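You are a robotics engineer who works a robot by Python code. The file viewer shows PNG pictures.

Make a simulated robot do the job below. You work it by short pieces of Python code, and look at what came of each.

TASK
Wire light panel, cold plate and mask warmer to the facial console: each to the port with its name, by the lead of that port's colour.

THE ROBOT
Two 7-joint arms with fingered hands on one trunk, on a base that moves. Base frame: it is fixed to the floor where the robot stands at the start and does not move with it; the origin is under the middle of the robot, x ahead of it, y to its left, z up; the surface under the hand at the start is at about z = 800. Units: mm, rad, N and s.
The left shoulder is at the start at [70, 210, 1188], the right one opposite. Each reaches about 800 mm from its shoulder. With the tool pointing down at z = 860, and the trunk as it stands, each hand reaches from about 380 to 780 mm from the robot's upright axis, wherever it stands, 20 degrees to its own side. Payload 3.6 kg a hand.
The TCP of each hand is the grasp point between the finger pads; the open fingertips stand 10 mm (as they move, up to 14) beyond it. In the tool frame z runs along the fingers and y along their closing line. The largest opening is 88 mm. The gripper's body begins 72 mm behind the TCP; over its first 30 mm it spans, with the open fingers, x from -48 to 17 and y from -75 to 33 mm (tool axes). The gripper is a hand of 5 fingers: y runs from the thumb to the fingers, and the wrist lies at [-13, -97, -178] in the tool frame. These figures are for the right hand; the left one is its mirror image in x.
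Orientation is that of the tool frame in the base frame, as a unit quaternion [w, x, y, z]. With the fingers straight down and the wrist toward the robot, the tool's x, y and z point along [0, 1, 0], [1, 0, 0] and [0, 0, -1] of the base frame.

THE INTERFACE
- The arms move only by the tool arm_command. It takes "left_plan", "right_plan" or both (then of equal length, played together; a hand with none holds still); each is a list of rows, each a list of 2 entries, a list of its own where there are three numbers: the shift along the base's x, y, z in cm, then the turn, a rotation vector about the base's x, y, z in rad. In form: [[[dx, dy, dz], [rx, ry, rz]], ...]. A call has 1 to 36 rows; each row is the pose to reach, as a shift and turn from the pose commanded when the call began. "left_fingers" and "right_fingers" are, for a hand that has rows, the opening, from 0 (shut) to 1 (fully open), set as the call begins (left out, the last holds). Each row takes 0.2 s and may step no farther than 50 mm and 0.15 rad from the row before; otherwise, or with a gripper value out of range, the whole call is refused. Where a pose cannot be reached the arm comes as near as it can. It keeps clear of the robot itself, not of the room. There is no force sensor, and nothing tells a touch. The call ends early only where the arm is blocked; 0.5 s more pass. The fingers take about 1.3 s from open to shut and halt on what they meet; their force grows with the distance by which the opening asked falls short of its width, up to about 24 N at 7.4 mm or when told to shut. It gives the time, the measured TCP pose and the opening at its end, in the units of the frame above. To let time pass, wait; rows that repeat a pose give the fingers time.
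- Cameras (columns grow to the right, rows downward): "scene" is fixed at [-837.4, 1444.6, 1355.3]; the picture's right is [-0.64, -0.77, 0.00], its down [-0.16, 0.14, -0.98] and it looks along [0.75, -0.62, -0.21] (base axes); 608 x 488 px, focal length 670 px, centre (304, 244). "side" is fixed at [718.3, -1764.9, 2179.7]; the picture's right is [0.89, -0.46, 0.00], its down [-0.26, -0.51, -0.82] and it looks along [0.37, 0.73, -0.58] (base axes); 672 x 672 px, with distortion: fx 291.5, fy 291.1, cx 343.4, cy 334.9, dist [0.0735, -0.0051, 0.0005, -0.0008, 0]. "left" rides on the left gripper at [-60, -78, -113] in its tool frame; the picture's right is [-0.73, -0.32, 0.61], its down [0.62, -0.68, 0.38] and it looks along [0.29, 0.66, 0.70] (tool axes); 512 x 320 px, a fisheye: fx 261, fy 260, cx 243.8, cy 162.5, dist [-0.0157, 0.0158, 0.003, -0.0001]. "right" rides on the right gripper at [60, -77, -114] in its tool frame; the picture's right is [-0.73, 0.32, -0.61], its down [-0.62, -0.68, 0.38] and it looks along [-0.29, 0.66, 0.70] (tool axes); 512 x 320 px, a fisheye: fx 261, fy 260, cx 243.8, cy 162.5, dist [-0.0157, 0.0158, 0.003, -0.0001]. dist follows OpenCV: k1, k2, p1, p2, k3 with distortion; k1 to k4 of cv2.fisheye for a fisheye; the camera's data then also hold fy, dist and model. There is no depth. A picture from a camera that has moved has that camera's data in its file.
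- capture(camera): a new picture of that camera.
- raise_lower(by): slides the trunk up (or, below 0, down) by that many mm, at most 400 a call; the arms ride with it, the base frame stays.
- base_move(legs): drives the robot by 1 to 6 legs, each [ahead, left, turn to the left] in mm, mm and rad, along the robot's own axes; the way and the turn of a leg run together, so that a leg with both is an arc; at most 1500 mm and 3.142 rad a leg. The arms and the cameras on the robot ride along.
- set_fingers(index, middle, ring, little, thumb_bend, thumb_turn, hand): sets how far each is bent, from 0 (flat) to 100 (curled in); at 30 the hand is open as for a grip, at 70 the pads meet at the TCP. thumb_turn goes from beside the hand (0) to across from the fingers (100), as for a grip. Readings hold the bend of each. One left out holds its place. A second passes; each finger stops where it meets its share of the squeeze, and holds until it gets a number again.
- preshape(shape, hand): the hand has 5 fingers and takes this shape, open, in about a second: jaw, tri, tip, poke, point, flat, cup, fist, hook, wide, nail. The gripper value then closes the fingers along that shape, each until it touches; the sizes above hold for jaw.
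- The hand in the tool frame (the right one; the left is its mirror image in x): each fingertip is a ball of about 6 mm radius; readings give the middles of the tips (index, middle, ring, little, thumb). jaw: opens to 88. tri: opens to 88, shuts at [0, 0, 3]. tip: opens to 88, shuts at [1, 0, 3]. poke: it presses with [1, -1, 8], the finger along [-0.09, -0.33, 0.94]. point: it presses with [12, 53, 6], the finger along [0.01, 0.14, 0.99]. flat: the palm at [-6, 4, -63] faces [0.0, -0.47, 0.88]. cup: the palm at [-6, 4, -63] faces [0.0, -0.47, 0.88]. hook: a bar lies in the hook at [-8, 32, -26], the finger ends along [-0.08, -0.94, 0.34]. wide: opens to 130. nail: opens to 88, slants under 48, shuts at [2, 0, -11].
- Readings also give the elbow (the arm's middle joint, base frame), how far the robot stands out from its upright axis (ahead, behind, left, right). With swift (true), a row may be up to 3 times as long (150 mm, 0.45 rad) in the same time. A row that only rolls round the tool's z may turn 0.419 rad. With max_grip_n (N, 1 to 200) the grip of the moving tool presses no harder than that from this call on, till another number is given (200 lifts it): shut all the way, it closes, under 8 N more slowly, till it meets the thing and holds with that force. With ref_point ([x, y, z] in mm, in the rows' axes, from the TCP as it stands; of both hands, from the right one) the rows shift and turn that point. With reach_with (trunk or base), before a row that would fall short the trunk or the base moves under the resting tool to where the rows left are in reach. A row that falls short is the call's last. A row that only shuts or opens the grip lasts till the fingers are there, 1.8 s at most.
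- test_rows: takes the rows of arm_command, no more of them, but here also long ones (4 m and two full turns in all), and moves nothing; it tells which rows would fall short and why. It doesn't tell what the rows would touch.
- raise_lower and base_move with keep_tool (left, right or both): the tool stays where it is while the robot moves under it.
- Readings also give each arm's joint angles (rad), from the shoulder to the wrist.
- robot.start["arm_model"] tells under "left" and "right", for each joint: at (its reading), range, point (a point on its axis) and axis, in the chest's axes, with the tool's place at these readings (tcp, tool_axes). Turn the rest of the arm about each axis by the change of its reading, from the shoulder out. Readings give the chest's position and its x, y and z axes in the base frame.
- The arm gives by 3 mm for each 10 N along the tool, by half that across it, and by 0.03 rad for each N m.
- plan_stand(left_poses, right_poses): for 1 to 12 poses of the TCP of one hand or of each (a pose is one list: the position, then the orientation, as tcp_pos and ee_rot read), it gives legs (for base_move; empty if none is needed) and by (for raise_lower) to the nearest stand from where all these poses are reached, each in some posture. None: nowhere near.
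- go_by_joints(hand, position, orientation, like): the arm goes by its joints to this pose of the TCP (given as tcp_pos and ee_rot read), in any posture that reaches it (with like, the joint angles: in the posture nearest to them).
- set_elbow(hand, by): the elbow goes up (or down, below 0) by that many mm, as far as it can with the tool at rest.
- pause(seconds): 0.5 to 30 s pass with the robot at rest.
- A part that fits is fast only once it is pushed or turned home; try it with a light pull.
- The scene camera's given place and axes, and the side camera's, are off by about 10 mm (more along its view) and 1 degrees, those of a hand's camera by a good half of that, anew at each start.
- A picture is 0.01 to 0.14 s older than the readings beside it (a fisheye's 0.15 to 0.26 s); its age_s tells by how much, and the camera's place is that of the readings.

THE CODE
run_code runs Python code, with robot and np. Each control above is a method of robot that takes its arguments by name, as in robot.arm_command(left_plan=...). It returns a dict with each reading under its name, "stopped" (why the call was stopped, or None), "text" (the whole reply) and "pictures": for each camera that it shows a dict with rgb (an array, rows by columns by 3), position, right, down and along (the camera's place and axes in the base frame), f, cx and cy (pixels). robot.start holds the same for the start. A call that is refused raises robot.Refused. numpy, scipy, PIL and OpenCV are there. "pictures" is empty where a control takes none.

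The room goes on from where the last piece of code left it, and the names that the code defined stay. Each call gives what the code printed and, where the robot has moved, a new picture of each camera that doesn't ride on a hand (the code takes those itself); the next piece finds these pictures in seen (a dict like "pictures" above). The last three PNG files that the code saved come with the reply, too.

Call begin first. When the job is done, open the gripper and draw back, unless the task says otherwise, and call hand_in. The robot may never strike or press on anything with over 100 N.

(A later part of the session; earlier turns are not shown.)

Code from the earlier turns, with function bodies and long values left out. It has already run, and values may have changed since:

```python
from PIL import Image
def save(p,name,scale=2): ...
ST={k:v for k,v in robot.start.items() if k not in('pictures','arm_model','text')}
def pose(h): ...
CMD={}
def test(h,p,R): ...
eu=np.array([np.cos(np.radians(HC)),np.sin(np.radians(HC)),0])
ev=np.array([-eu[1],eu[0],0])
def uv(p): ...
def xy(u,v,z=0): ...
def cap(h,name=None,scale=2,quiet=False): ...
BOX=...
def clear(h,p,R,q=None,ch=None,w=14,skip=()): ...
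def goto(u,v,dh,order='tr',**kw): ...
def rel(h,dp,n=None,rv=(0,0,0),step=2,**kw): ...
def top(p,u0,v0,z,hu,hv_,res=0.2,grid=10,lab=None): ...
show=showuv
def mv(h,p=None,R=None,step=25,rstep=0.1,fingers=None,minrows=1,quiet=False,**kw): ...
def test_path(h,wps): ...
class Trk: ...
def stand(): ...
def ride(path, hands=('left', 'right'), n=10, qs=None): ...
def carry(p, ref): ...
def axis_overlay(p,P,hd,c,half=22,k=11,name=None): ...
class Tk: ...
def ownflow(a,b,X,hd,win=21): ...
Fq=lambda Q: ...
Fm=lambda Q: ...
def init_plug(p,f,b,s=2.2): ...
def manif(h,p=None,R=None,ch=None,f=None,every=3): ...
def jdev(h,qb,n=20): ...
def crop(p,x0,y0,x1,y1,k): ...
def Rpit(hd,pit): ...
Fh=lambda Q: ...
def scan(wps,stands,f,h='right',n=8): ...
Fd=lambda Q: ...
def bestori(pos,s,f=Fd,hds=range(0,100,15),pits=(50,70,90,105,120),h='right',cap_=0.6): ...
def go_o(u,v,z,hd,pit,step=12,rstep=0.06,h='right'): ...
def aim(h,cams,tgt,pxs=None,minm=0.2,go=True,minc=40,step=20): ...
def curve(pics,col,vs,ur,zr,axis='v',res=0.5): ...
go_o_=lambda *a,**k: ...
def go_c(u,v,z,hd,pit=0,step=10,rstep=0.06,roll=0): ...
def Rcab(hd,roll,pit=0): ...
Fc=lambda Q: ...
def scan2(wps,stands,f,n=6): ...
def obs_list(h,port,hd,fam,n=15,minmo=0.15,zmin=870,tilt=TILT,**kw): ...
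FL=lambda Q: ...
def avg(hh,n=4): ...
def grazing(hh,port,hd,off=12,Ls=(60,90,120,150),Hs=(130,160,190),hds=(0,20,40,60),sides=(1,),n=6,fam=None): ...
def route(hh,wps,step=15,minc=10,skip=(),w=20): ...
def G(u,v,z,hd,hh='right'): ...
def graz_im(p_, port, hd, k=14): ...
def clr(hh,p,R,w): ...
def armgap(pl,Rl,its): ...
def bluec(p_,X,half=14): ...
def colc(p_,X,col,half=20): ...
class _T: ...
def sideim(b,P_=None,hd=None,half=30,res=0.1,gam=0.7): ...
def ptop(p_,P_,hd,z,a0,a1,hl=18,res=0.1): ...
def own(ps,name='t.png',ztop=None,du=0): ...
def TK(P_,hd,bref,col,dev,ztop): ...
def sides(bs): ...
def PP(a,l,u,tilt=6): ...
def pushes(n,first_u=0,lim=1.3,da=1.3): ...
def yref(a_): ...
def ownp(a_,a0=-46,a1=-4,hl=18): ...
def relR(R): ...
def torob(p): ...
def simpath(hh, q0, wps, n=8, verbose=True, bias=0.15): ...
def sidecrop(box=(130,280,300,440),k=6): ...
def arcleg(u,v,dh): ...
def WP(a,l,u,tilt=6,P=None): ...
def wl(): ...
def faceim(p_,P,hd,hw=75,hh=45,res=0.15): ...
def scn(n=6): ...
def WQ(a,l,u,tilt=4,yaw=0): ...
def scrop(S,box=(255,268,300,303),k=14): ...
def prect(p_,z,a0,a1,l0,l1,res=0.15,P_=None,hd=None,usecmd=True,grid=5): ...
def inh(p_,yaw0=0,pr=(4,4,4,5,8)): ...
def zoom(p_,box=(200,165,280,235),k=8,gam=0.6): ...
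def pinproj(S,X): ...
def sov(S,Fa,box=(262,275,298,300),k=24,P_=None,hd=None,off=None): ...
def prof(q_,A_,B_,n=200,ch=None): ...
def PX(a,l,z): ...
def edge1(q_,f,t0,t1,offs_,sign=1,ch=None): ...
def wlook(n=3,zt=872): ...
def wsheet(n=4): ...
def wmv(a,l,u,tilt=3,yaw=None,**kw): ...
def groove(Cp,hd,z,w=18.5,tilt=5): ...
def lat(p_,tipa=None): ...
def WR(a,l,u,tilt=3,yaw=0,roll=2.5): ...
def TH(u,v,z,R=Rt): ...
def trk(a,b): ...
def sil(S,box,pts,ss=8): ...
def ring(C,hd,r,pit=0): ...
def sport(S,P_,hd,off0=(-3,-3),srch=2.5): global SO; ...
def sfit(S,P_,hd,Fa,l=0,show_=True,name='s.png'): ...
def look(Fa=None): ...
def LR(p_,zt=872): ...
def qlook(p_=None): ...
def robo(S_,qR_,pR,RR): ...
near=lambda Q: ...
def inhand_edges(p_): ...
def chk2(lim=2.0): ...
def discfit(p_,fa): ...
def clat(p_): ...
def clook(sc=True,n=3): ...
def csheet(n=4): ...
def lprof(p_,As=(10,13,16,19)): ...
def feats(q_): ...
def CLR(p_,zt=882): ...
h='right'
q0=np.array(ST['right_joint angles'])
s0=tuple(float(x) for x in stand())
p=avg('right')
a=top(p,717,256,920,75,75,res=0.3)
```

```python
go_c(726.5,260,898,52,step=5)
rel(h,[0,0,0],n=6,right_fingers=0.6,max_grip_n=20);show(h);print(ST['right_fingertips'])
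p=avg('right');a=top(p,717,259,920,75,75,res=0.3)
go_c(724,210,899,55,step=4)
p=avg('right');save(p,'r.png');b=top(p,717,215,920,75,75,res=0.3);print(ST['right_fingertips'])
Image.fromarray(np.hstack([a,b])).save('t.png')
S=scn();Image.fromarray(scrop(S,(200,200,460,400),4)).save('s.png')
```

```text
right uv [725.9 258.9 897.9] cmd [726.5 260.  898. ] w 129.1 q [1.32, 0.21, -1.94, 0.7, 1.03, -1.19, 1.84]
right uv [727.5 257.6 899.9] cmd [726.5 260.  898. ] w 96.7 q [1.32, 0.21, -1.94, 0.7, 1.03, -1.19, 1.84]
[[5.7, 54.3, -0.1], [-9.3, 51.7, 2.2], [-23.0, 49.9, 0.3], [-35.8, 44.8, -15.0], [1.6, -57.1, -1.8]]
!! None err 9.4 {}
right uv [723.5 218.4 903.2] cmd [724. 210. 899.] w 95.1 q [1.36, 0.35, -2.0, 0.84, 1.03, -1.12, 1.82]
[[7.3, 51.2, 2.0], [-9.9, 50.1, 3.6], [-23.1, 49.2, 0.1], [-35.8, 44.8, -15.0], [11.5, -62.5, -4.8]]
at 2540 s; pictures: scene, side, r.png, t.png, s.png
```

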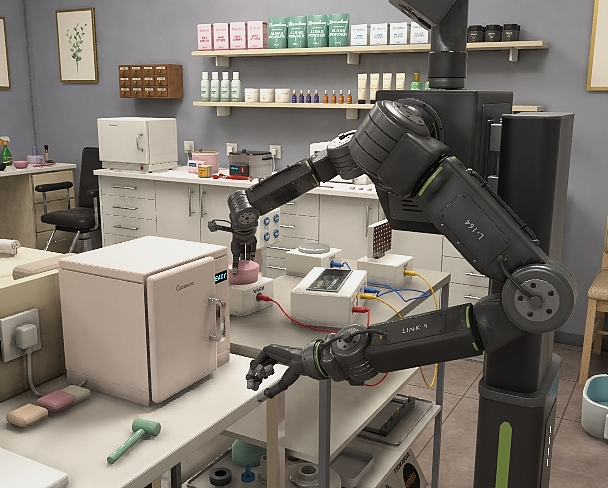

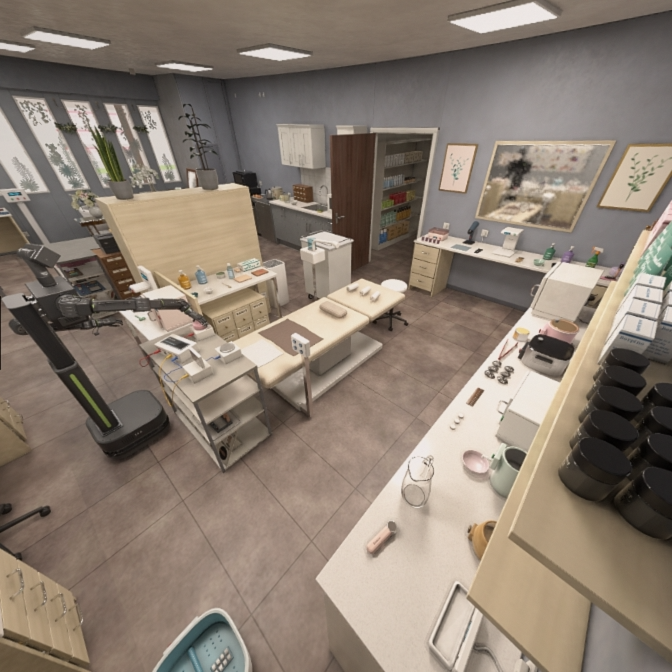

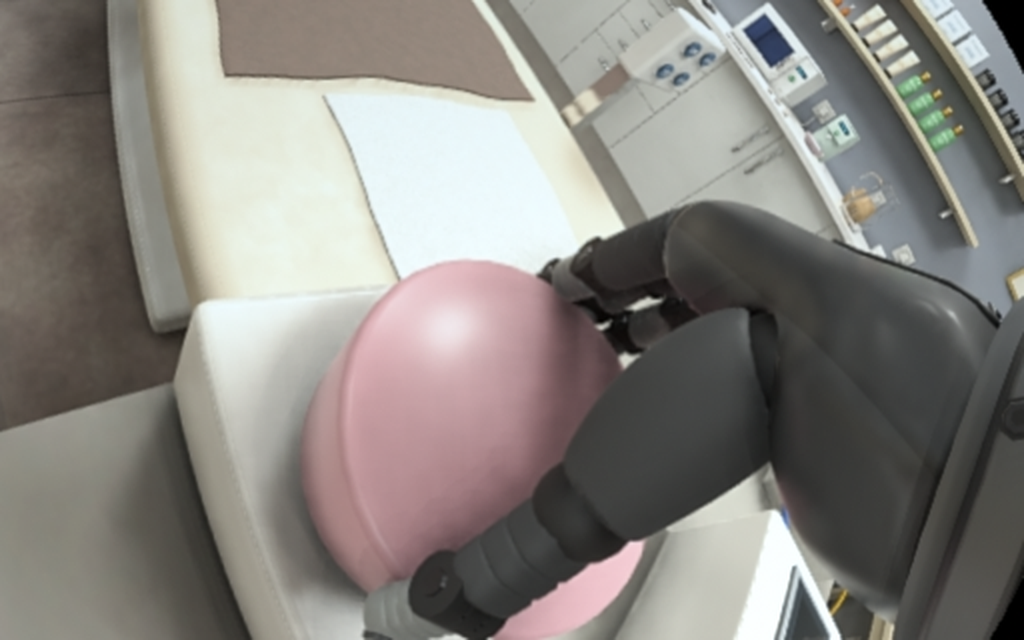

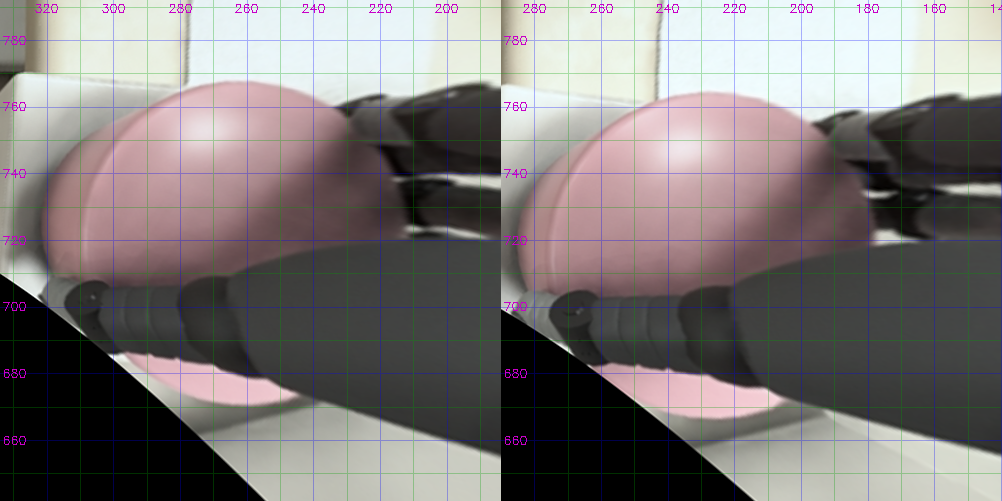

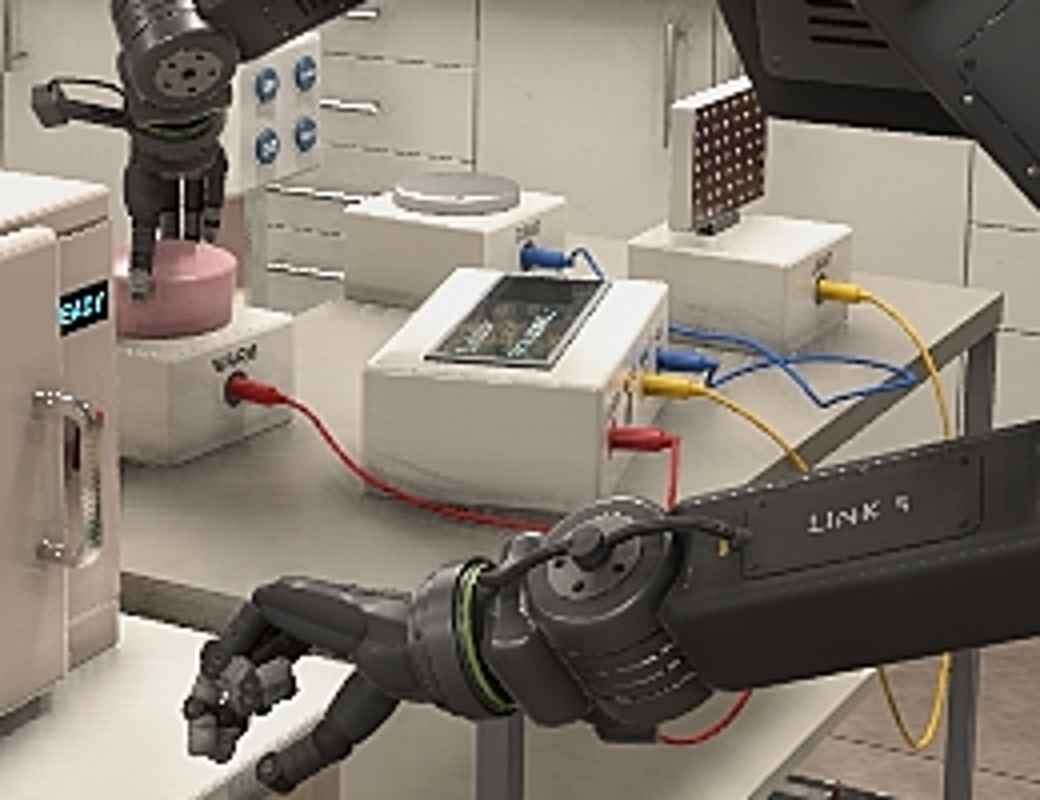

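```python
go_c(723,224,899,55,step=3)
rel(h,[0,0,0],n=5,right_fingers=1.0);show(h)
go_c(723,226,950,55,step=6)
go_c(690,245,1020,60,step=10)
p=avg('right');save(p,'r.png');Image.fromarray(np.hstack([top(p,710,226,920,100,100,res=0.4),top(p,710,226,874,100,100,res=0.4)])).save('t.png')
S=scn();Image.fromarray(scrop(S,(200,200,460,400),4)).save('s.png')
```

```text
!! None err 5.8 {}
right uv [722.8 221.  904. ] cmd [723. 224. 899.] w 94.1 q [1.36, 0.33, -1.99, 0.84, 1.03, -1.14, 1.83]
right uv [721.5 224.7 899.4] cmd [723. 224. 899.] w 129.8 q [1.36, 0.33, -1.99, 0.84, 1.02, -1.13, 1.84]
right uv [721.1 225.5 949.9] cmd [723. 226. 950.] w 129.7 q [1.47, 0.4, -1.99, 1.0, 1.05, -1.22, 1.85]
right uv [ 688.6  243.9 1019.6] cmd [ 690.  245. 1020.] w 129.7 q [1.71, 0.5, -2.11, 1.37, 1.13, -1.3, 1.92]
at 2548 s; pictures: scene, side, r.png, t.png, s.png
```

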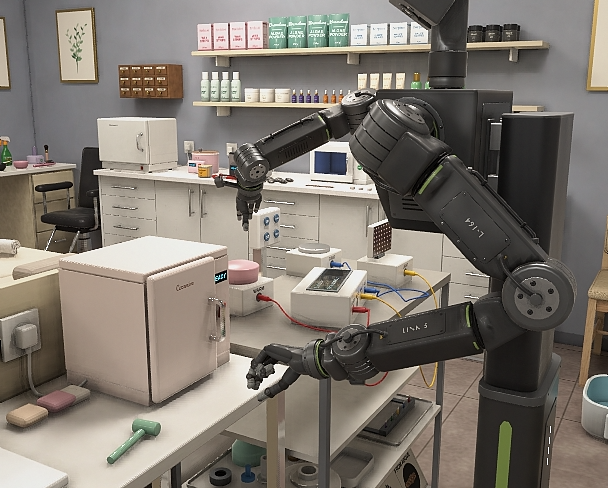

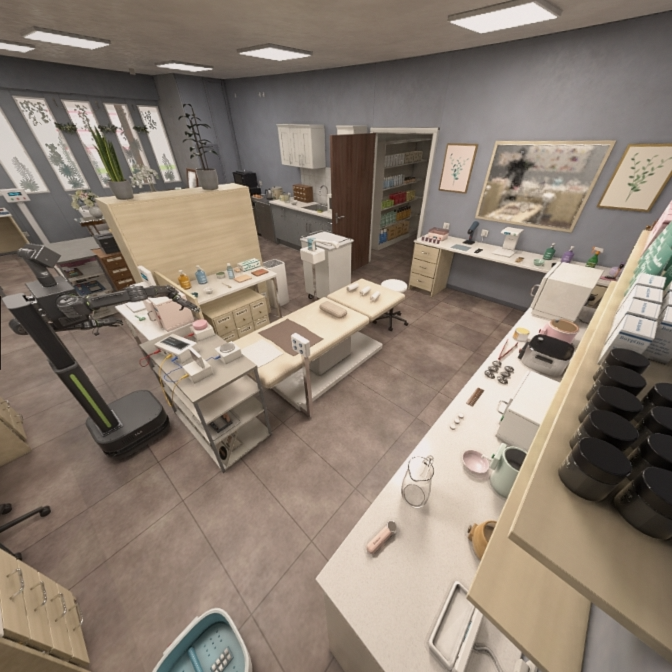

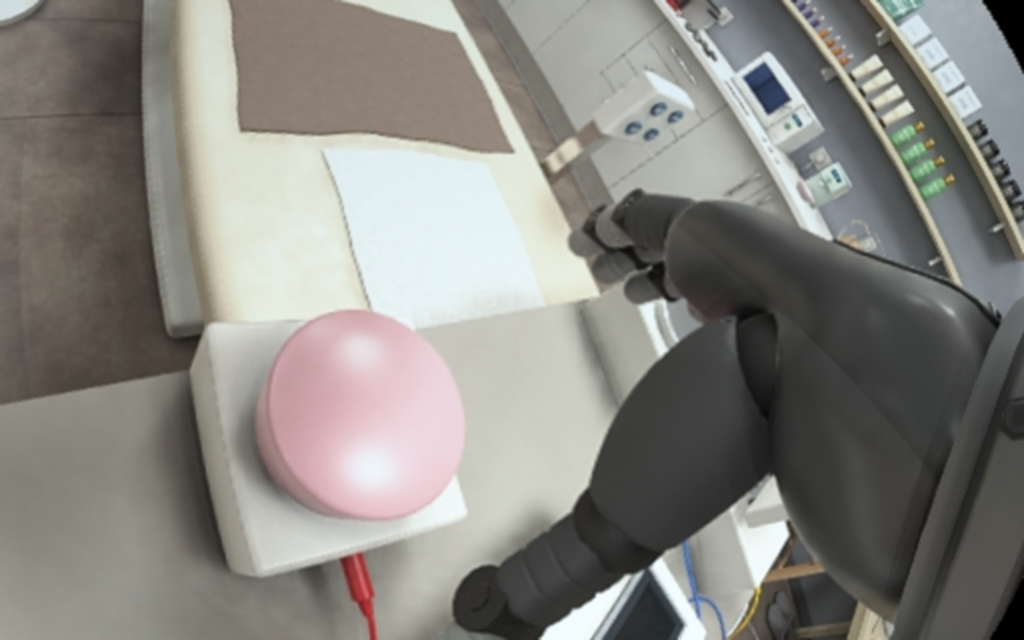

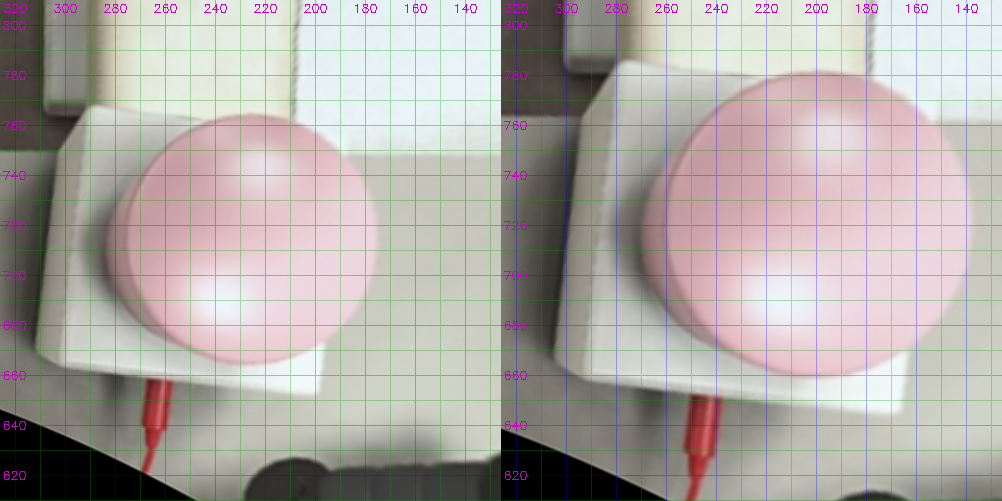

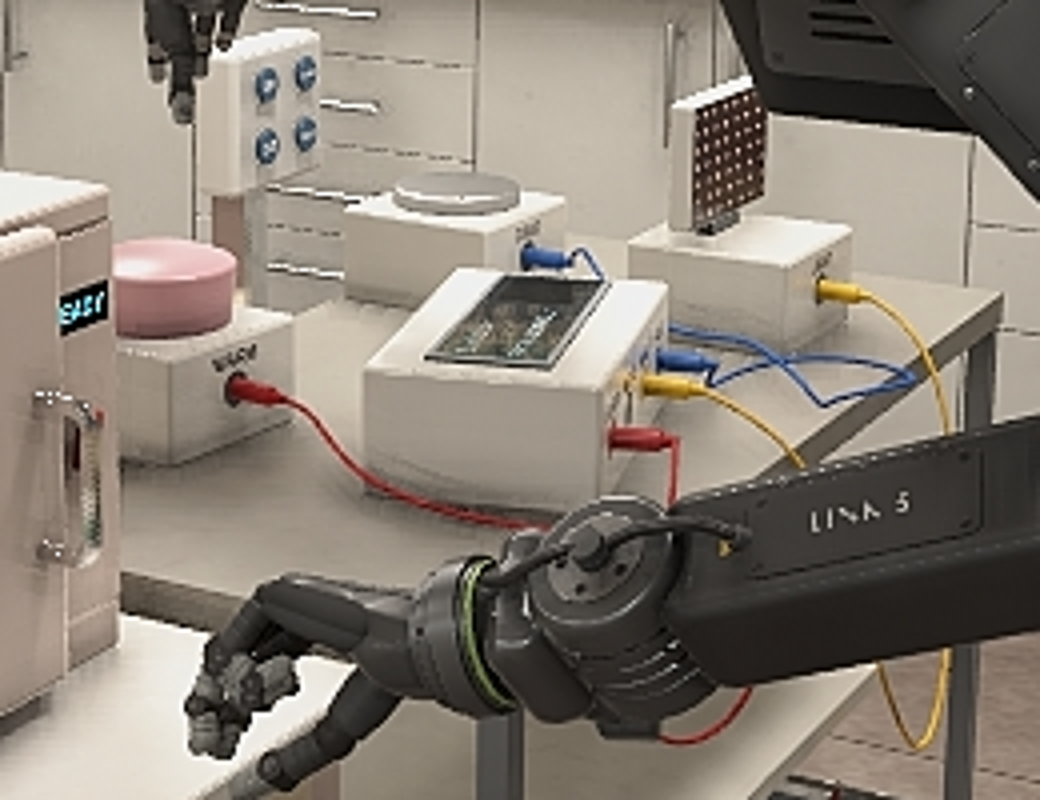

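```python
def slide(u,v,dv,du=0,dyaw=4,hd=52):
    go_c(u+8.5,v+1,975,hd,step=8)
    go_c(u+8.5,v+1,897,hd,step=6)
    rel(h,[0,0,0],n=6,right_fingers=0.6,max_grip_n=20);show(h)
    n=int(np.ceil(abs(dv)/25))
    for i in range(1,n+1):
        try: go_c(u+8.5+du*i/n,v+1+dv*i/n,897,hd+dyaw*i/n,step=4)
        except RuntimeError as e:
            print('stopped',e);break
        t=ST['right_fingertips'];print('   thumb',t[4],'index',t[0])
        if t[4][0]>19:break
    pp=uv(pose(h)[0])
    go_c(pp[0],pp[1]+3,899,hd+dyaw*i/n,step=3)
    rel(h,[0,0,0],n=5,right_fingers=1.0)
    go_c(pp[0],pp[1]+4,955,hd+dyaw*i/n,step=6)
    go_c(690,pp[1]+30,1020,60,step=10)
    p=avg('right');save(p,'r.png');v2=round(pp[1]+6)
    Image.fromarray(np.hstack([top(p,710,v2,920,100,100,res=0.4),top(p,710,v2,874,100,100,res=0.4)])).save('t.png')
    S=scn();Image.fromarray(scrop(S,(200,200,460,400),4)).save('s.png')
slide(714.5,225,-70,du=2)
```

```text
right uv [723.4 224.7 975.3] cmd [723. 226. 975.] w 129.7 q [1.56, 0.38, -2.08, 1.0, 1.17, -1.25, 1.87]
right uv [723.2 226.3 897.9] cmd [723. 226. 897.] w 129.7 q [1.38, 0.28, -2.08, 0.77, 1.13, -1.12, 1.86]
right uv [723.4 225.  899.9] cmd [723. 226. 897.] w 98.2 q [1.38, 0.28, -2.09, 0.77, 1.13, -1.12, 1.86]
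!! None err 10.4 {}
right uv [721.  211.3 902.1] cmd [723.7 202.7 897. ] w 91.4 q [1.41, 0.32, -2.13, 0.82, 1.16, -1.07, 1.85]
   thumb [7.2, -60.3, -3.3] index [6.6, 51.1, 0.9]
!! None err 13.0 {}
stopped move fell short
!! None err 5.0 {}
right uv [722.1 190.6 903.3] cmd [722.3 193.2 899. ] w 90.3 q [1.4, 0.36, -2.11, 0.8, 1.16, -1.03, 1.78]
!! None err 13.5 {}
Traceback (most recent call last):
  File "code491", line 15, in slide
    go_c(pp[0],pp[1]+4,955,hd+dyaw*i/n,step=6)
    ~~~~^^^^^^^^^^^^^^^^^^^^^^^^^^^^^^^^^^^^^^
  File "code163", line 5, in go_c
    if not safe_mv('right',xy(u,v,z),R,step=step,rstep=rstep):raise RuntimeError('reach')
           ~~~~~~~^^^^^^^^^^^^^^^^^^^^^^^^^^^^^^^^^^^^^^^^^^^
  File "code18", line 6, in safe_mv
    mv(h,p,R,**kw);return True
    ~~^^^^^^^^^^^^
  File "code47", line 20, in mv
    if r['stopped'] or e>12 or 'short' in r['text']:CMD.pop(h);raise RuntimeError('move fell short')
                                                               ^^^^^^^^^^^^^^^^^^^^^^^^^^^^^^^^^^^^^
RuntimeError: move fell short
at 2565 s; pictures: scene, side
```

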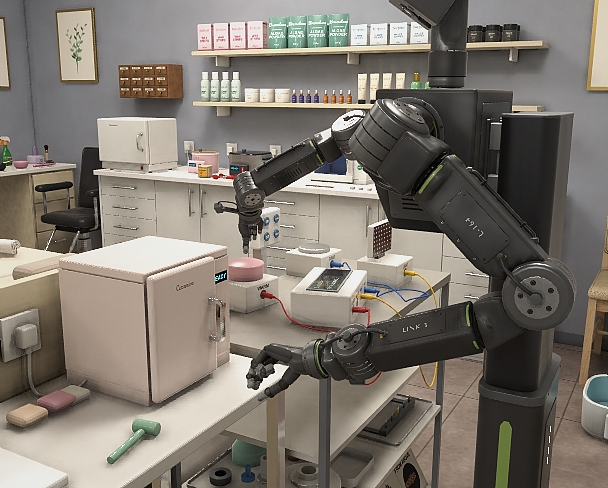

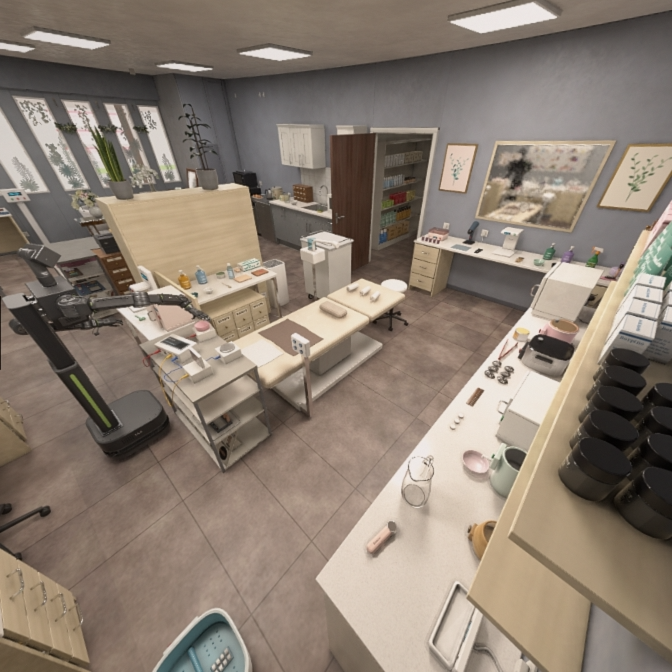

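```python
show(h);CMD.clear()
p0=uv(pose(h)[0])
go_c(p0[0],p0[1],985,54,step=6)
go_c(680,240,1020,60,step=10)
p=avg('right');save(p,'r.png');v2=200
Image.fromarray(np.hstack([top(p,710,v2,920,100,100,res=0.4),top(p,710,v2,874,100,100,res=0.4)])).save('t.png')
S=scn();Image.fromarray(scrop(S,(200,200,460,400),4)).save('s.png')
```

```text
right uv [723.8 183.  947.8] cmd None w 130.0 q [1.53, 0.42, -2.17, 0.97, 1.16, -1.12, 1.83]
right uv [724.  183.  987.2] cmd [723.8 183.  985. ] w 130.0 q [1.6, 0.47, -2.13, 1.05, 1.18, -1.18, 1.8]
right uv [ 681.2  238.  1022.3] cmd [ 680.  240. 1020.] w 130.0 q [1.72, 0.54, -2.11, 1.42, 1.12, -1.3, 1.93]
at 2569 s; pictures: scene, side, r.png, t.png, s.png
```

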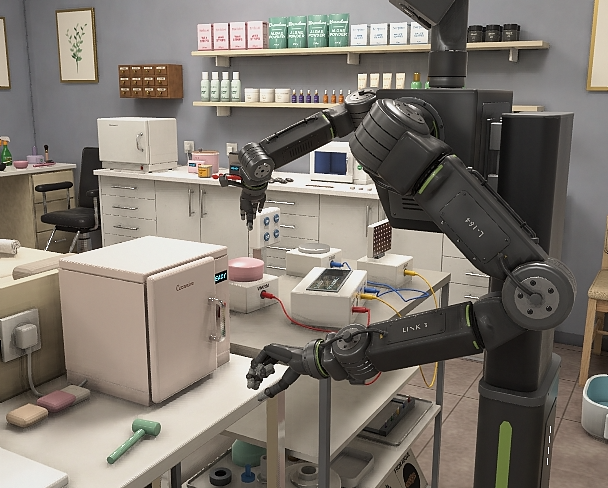

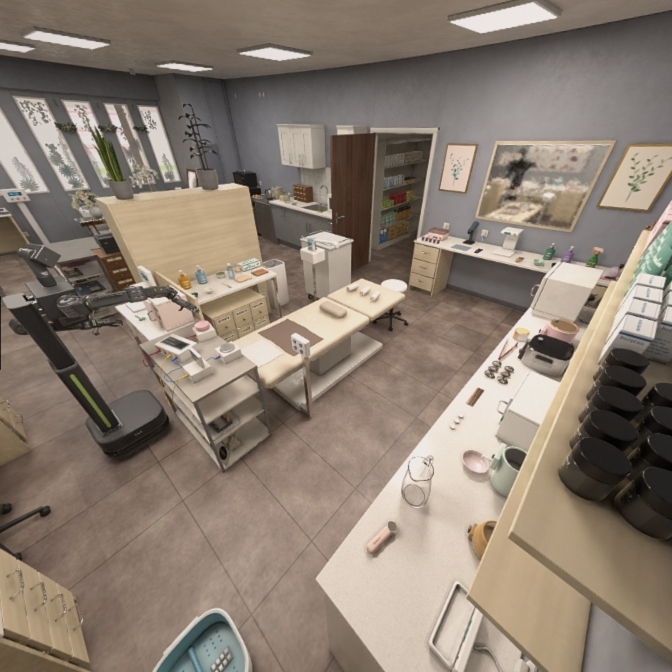

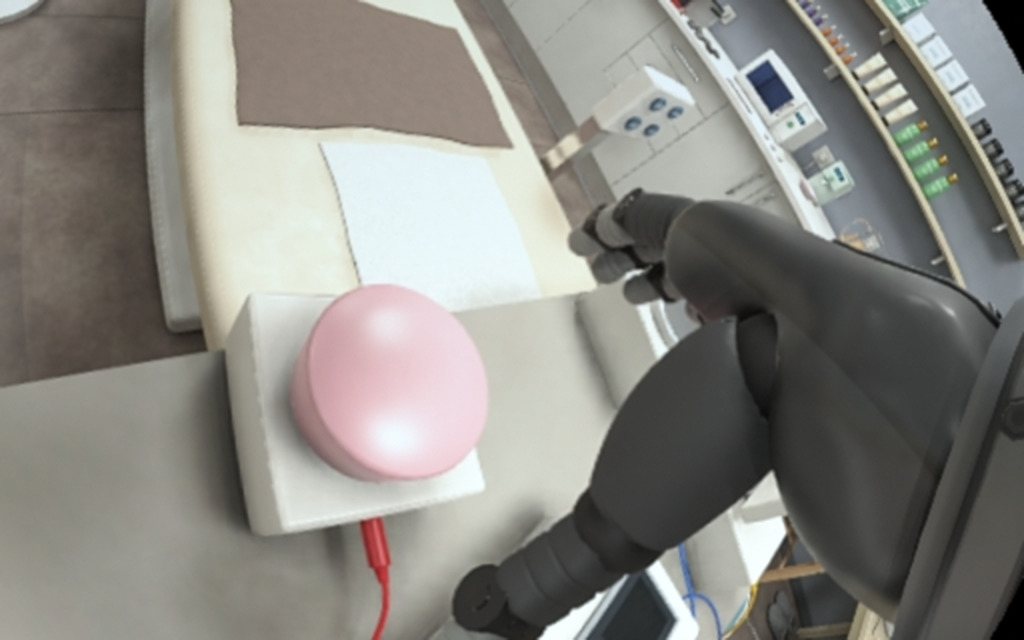

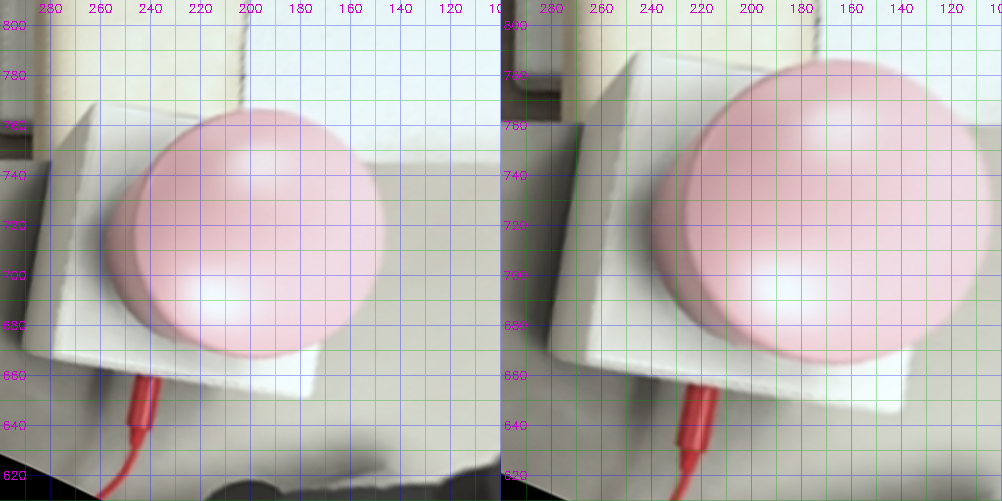

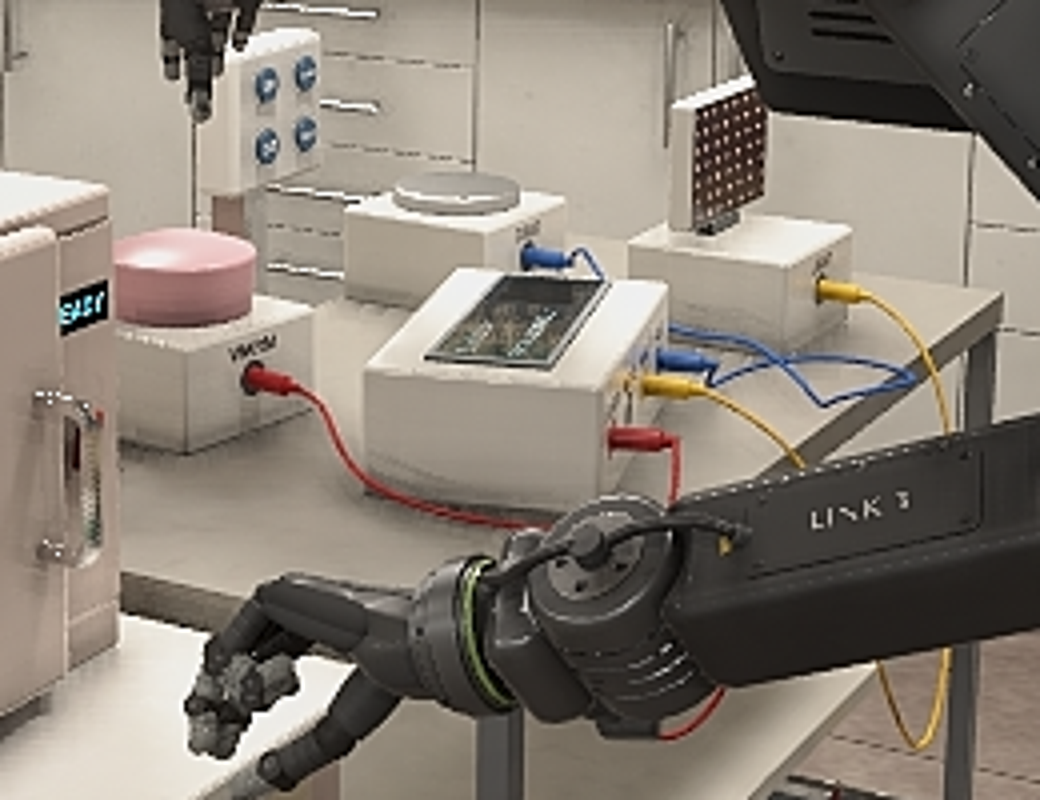

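```python
def look_w(v2):
    p=avg('right');save(p,'r.png')
    Image.fromarray(np.hstack([top(p,710,v2,920,100,100,res=0.4),top(p,710,v2,874,100,100,res=0.4)])).save('t.png')
    S=scn();Image.fromarray(scrop(S,(200,200,460,400),4)).save('s.png')
def slide(u,v,dv,du=0,dyaw=4,hd=52,up=7):
    go_c(u+8.5,v+1,975,hd,step=8)
    go_c(u+8.5,v+1,896,hd,step=6)
    rel(h,[0,0,0],n=6,right_fingers=0.6,max_grip_n=20);show(h)
    n=int(np.ceil(abs(dv)/15))
    for i in range(1,n+1):
        rel(h,eu*du/n+ev*dv/n+np.array([0,0,up if i==1 else 0]),rv=(0,0,np.radians(dyaw/n)),step=4)
        t=ST['right_fingertips'];show(h);print('   thumb',t[4],'index',t[0])
        if t[4][0]>19 or np.linalg.norm(pose(h)[0]-CMD[h][0])>15:break
    d=pose(h)[0]-CMD[h][0];d[2]=-up/2
    rel(h,d,step=3)
    rel(h,[0,0,0],n=5,right_fingers=1.0);show(h)
    rel(h,[0,0,60],step=6);pp=uv(pose(h)[0])
    go_c(680,pp[1]+40,1020,60,step=10)
    look_w(round(pp[1]))
slide(717,196,-55,du=1,dyaw=8)
```

```text
right uv [725.8 198.2 975.8] cmd [725.5 197.  975. ] w 130.0 q [1.56, 0.42, -2.09, 1.0, 1.17, -1.21, 1.83]
right uv [725.5 197.4 898.9] cmd [725.5 197.  896. ] w 130.0 q [1.37, 0.31, -2.09, 0.74, 1.15, -1.07, 1.81]
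right uv [727.8 195.2 901.6] cmd [725.5 197.  896. ] w 92.3 q [1.37, 0.31, -2.09, 0.74, 1.14, -1.07, 1.81]
right uv [727.  189.2 904.9] cmd [725.8 183.3 903. ] w 89.7 q [1.39, 0.36, -2.09, 0.79, 1.12, -1.05, 1.8]
   thumb [4.5, -62.9, -4.1] index [5.2, 52.3, 0.9]
right uv [725.8 176.8 905. ] cmd [726.  169.5 903. ] w 91.4 q [1.39, 0.4, -2.09, 0.82, 1.12, -1.02, 1.76]
   thumb [5.5, -63.9, -4.8] index [6.5, 48.8, 1.9]
right uv [723.9 166.5 906.7] cmd [726.2 155.8 903. ] w 91.6 q [1.41, 0.42, -2.12, 0.82, 1.15, -0.97, 1.72]
   thumb [6.5, -63.1, -4.7] index [6.5, 48.8, 1.9]
right uv [725.9 152.4 906. ] cmd [726.5 142.  903. ] w 86.5 q [1.4, 0.45, -2.12, 0.83, 1.14, -0.93, 1.68]
   thumb [8.8, -67.4, -7.7] index [5.1, 46.8, 2.9]
right uv [724.6 152.4 901.5] cmd [725.9 152.4 899.5] w 129.4 q [1.4, 0.44, -2.12, 0.83, 1.12, -0.93, 1.69]
right uv [ 680.3  192.7 1020.1] cmd [ 680.   192.4 1020. ] w 129.5 q [1.74, 0.64, -2.13, 1.43, 1.1, -1.24, 1.88]
at 2592 s; pictures: scene, side, r.png, t.png, s.png
```

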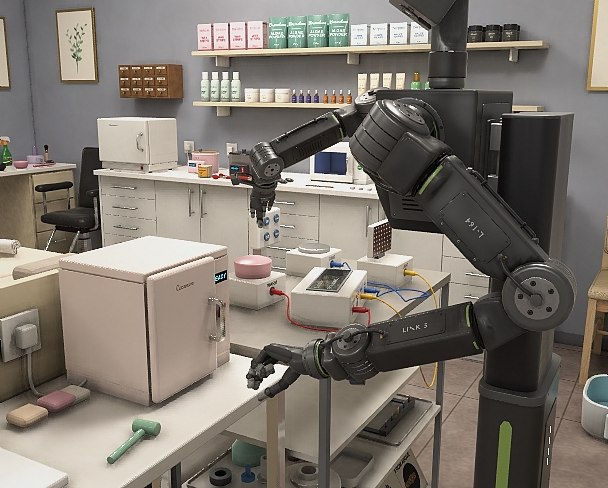

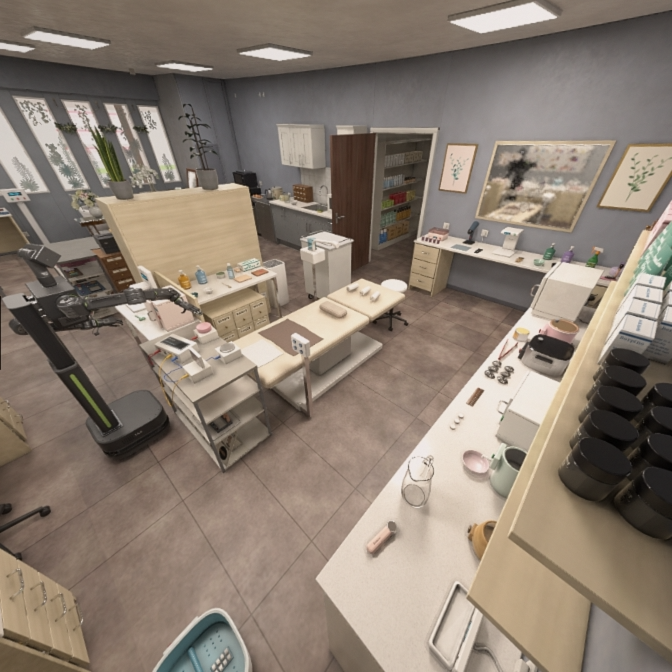

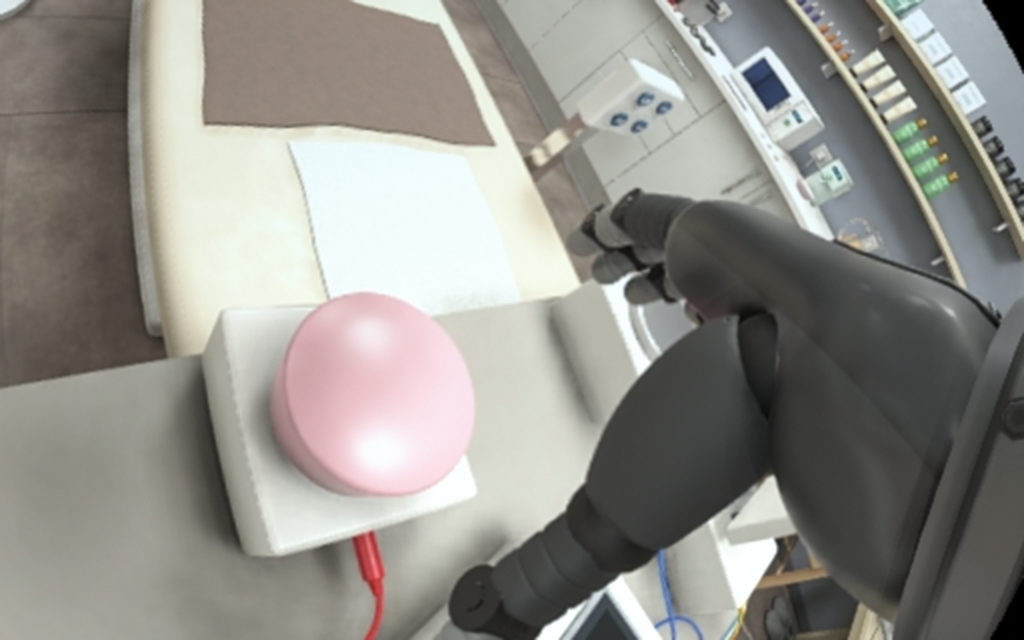

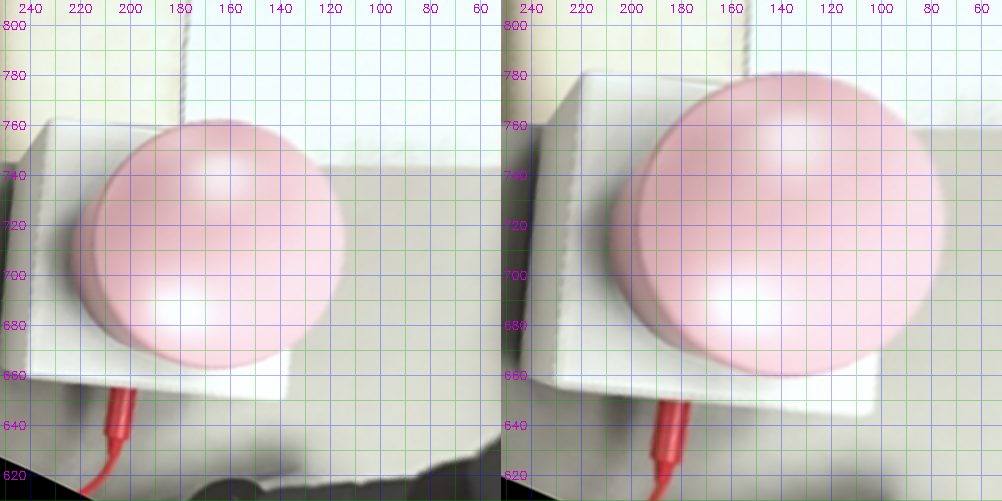

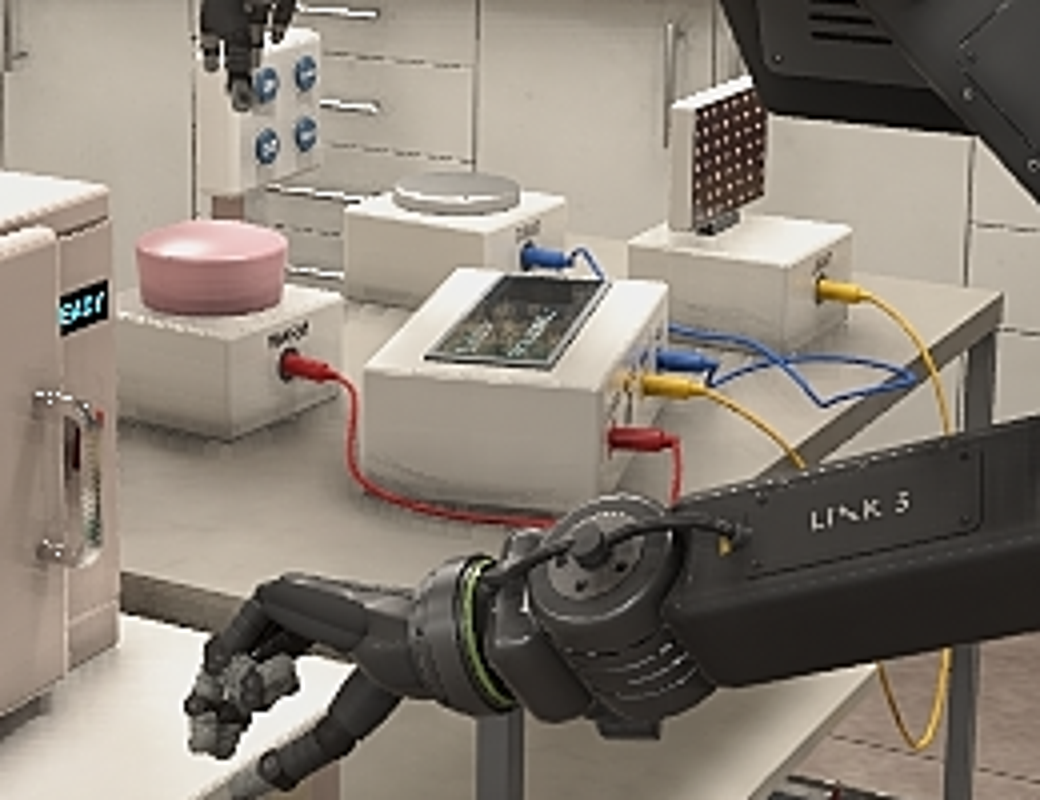

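```python
BOX['warm'][:2]=[712,165];BOX['pot'][:2]=[712,165]
pl,Rl=pose('left');print(uv(pl),Rl.round(2))
pc=cap('left');save(pc,'l.png')
for d in ([-30,150,0],[-60,200,0],[-40,250,0],[0,60,200]):
    tgt=pl+eu*d[0]+ev*d[1]+np.array([0,0,d[2]])
    print(d,test('left',tgt,Rl)[:100],clear('left',tgt,Rl))
```

```text
[332.5 739.2 859.6] [[-0.2  0.9  0.4]
 [ 0.8 -0.1  0.6]
 [ 0.5  0.4 -0.7]]
pic 1301 left [-65.1 703.3 883.7]
[-30, 150, 0] every row is in reach
left fingertips at the last pose, as now bent (base frame): [[-32.0, 933.0, 85 [(124.0, 'ltable', 0), (207.0, 'cabinet', 8), (296.0, 'handle', 4)]
[-60, 200, 0] every row is in reach
left fingertips at the last pose, as now bent (base frame): [[-78.0, 968.0, 85 [(149.0, 'ltable', 0), (242.0, 'cabinet', 4), (354.0, 'handle', 4)]
[-40, 250, 0] every row is in reach
left fingertips at the last pose, as now bent (base frame): [[-77.0, 1022.0, 8 [(132.0, 'ltable', 0), (232.0, 'cabinet', 4), (385.0, 'handle', 4)]
[0, 60, 200] left hand would fall short: row 3, 4, 5 (row 3: joint 1, 4 at its end (1 is at the shoulder); short  [(178.0, 'cabinet', 8), (242.0, 'handle', 4), (281.0, 'ltable', 12)]
at 2592 s; pictures: scene, side, l.png
```

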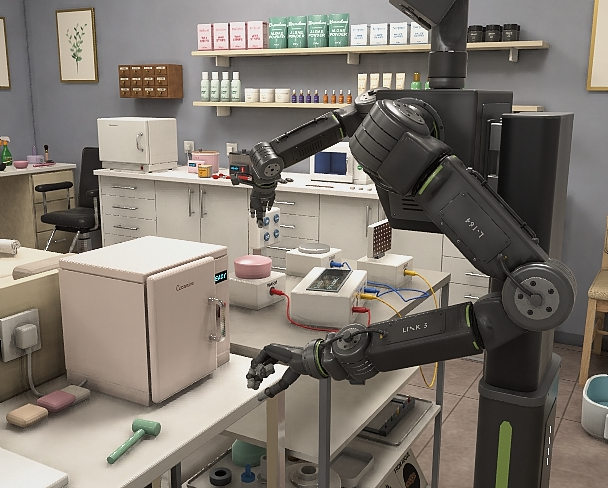

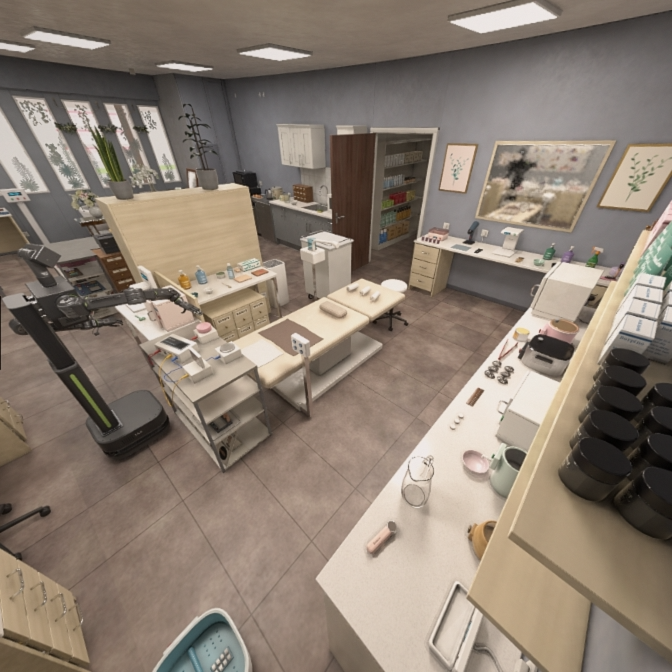

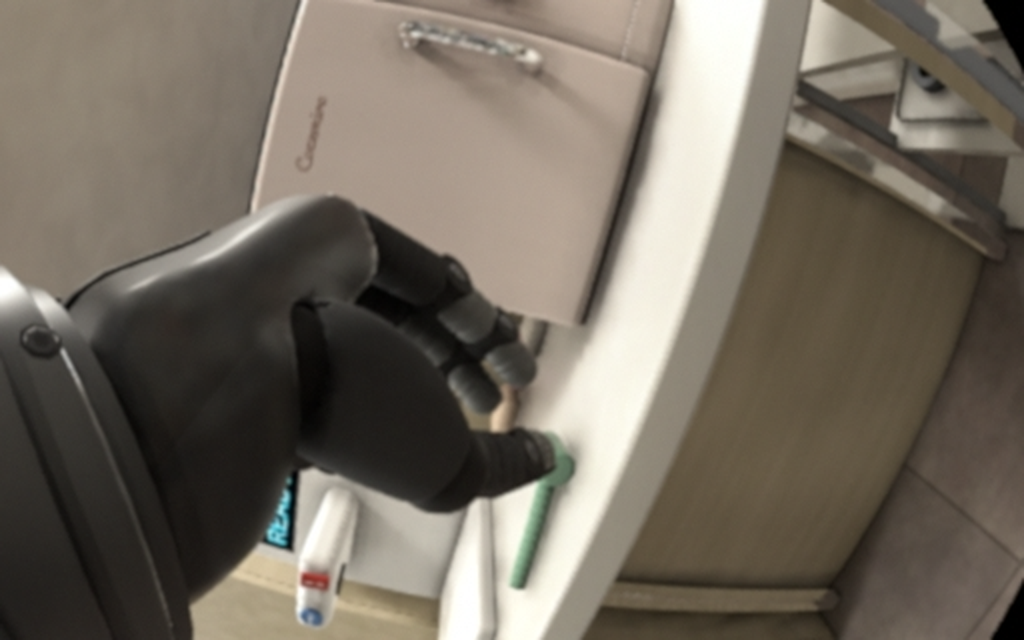

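```python
mv('left',pl-eu*50+ev*250,Rl,step=20)
S=scn();Image.fromarray(scrop(S,(200,200,460,400),4)).save('s.png')
```

```text
left uv [282.5 989.5 860. ] cmd [282.5 989.2 859.6] w 13.0 q [-0.97, 0.37, 0.62, 1.72, -0.56, 0.48, 0.58]
at 2595 s; pictures: scene, side, s.png
```

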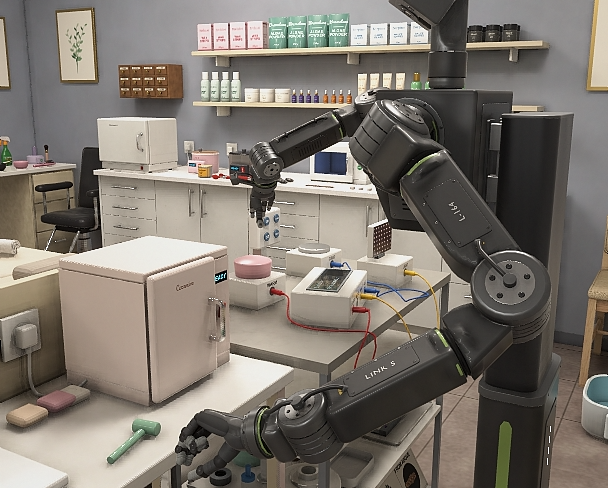

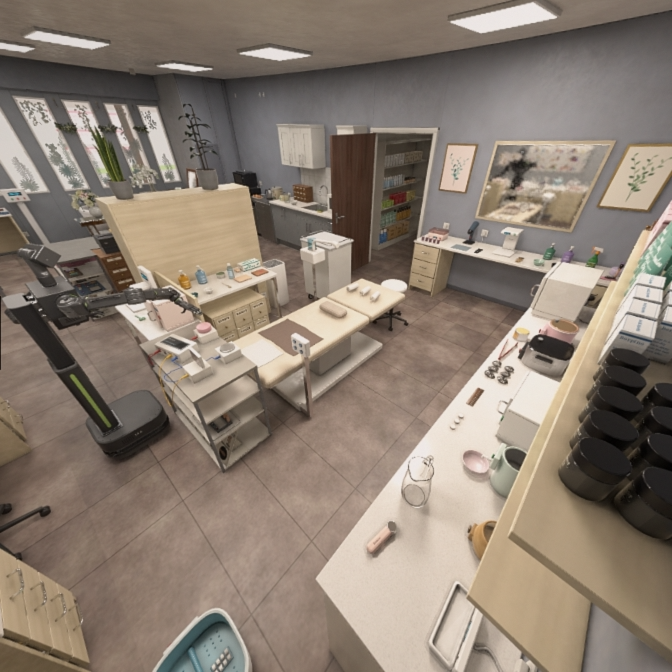

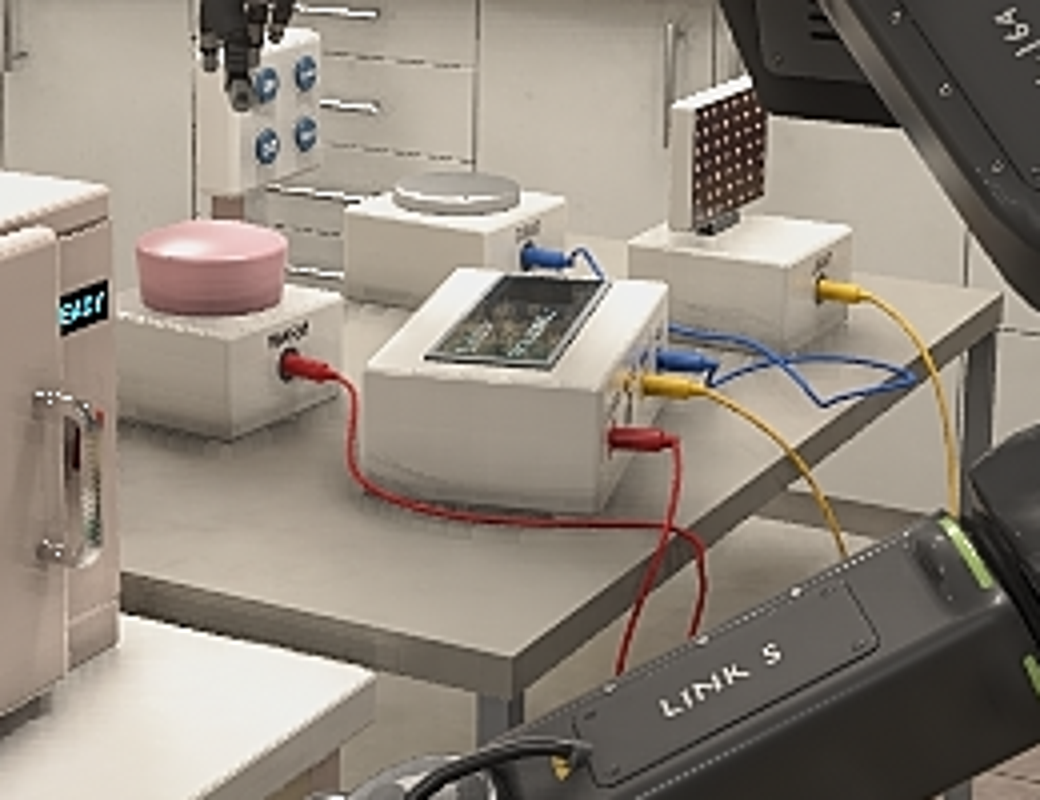

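```python
slide(712.5,164.5,-55,du=6,dyaw=6,up=8)
```

```text
right uv [721.3 166.7 976.5] cmd [721.  165.5 975. ] w 129.5 q [1.59, 0.49, -2.13, 1.04, 1.18, -1.17, 1.81]
right uv [720.7 164.7 896.5] cmd [721.  165.5 896. ] w 129.5 q [1.39, 0.4, -2.11, 0.8, 1.14, -1.04, 1.8]
right uv [721.  161.4 899.7] cmd [721.  165.5 896. ] w 94.2 q [1.4, 0.4, -2.11, 0.81, 1.13, -1.04, 1.81]
right uv [722.6 154.8 902.3] cmd [722.5 151.8 904. ] w 90.1 q [1.41, 0.44, -2.1, 0.84, 1.12, -1.03, 1.78]
   thumb [2.6, -60.5, -2.6] index [6.2, 53.1, 1.0]
right uv [720.9 142.6 903.9] cmd [724. 138. 904.] w 88.7 q [1.43, 0.45, -2.15, 0.83, 1.17, -0.98, 1.74]
   thumb [-0.2, -62.0, -4.8] index [6.7, 50.0, 2.1]
right uv [725.1 131.6 905.2] cmd [725.5 124.2 904. ] w 84.5 q [1.42, 0.46, -2.13, 0.79, 1.19, -0.95, 1.66]
   thumb [3.6, -62.2, -3.6] index [6.0, 47.2, 3.4]
right uv [724.8 119.5 908. ] cmd [727.  110.5 904. ] w 84.2 q [1.41, 0.49, -2.12, 0.78, 1.2, -0.92, 1.59]
   thumb [7.9, -61.8, -2.7] index [6.2, 46.8, 2.2]
right uv [725.3 118.4 901.2] cmd [724.8 119.5 900. ] w 129.9 q [1.41, 0.49, -2.13, 0.81, 1.16, -0.92, 1.65]
right uv [ 680.6  159.1 1020.8] cmd [ 680.   160.4 1020. ] w 129.9 q [1.8, 0.7, -2.19, 1.44, 1.13, -1.2, 1.81]
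at 2617 s; pictures: scene, side, r.png, t.png, s.png
```

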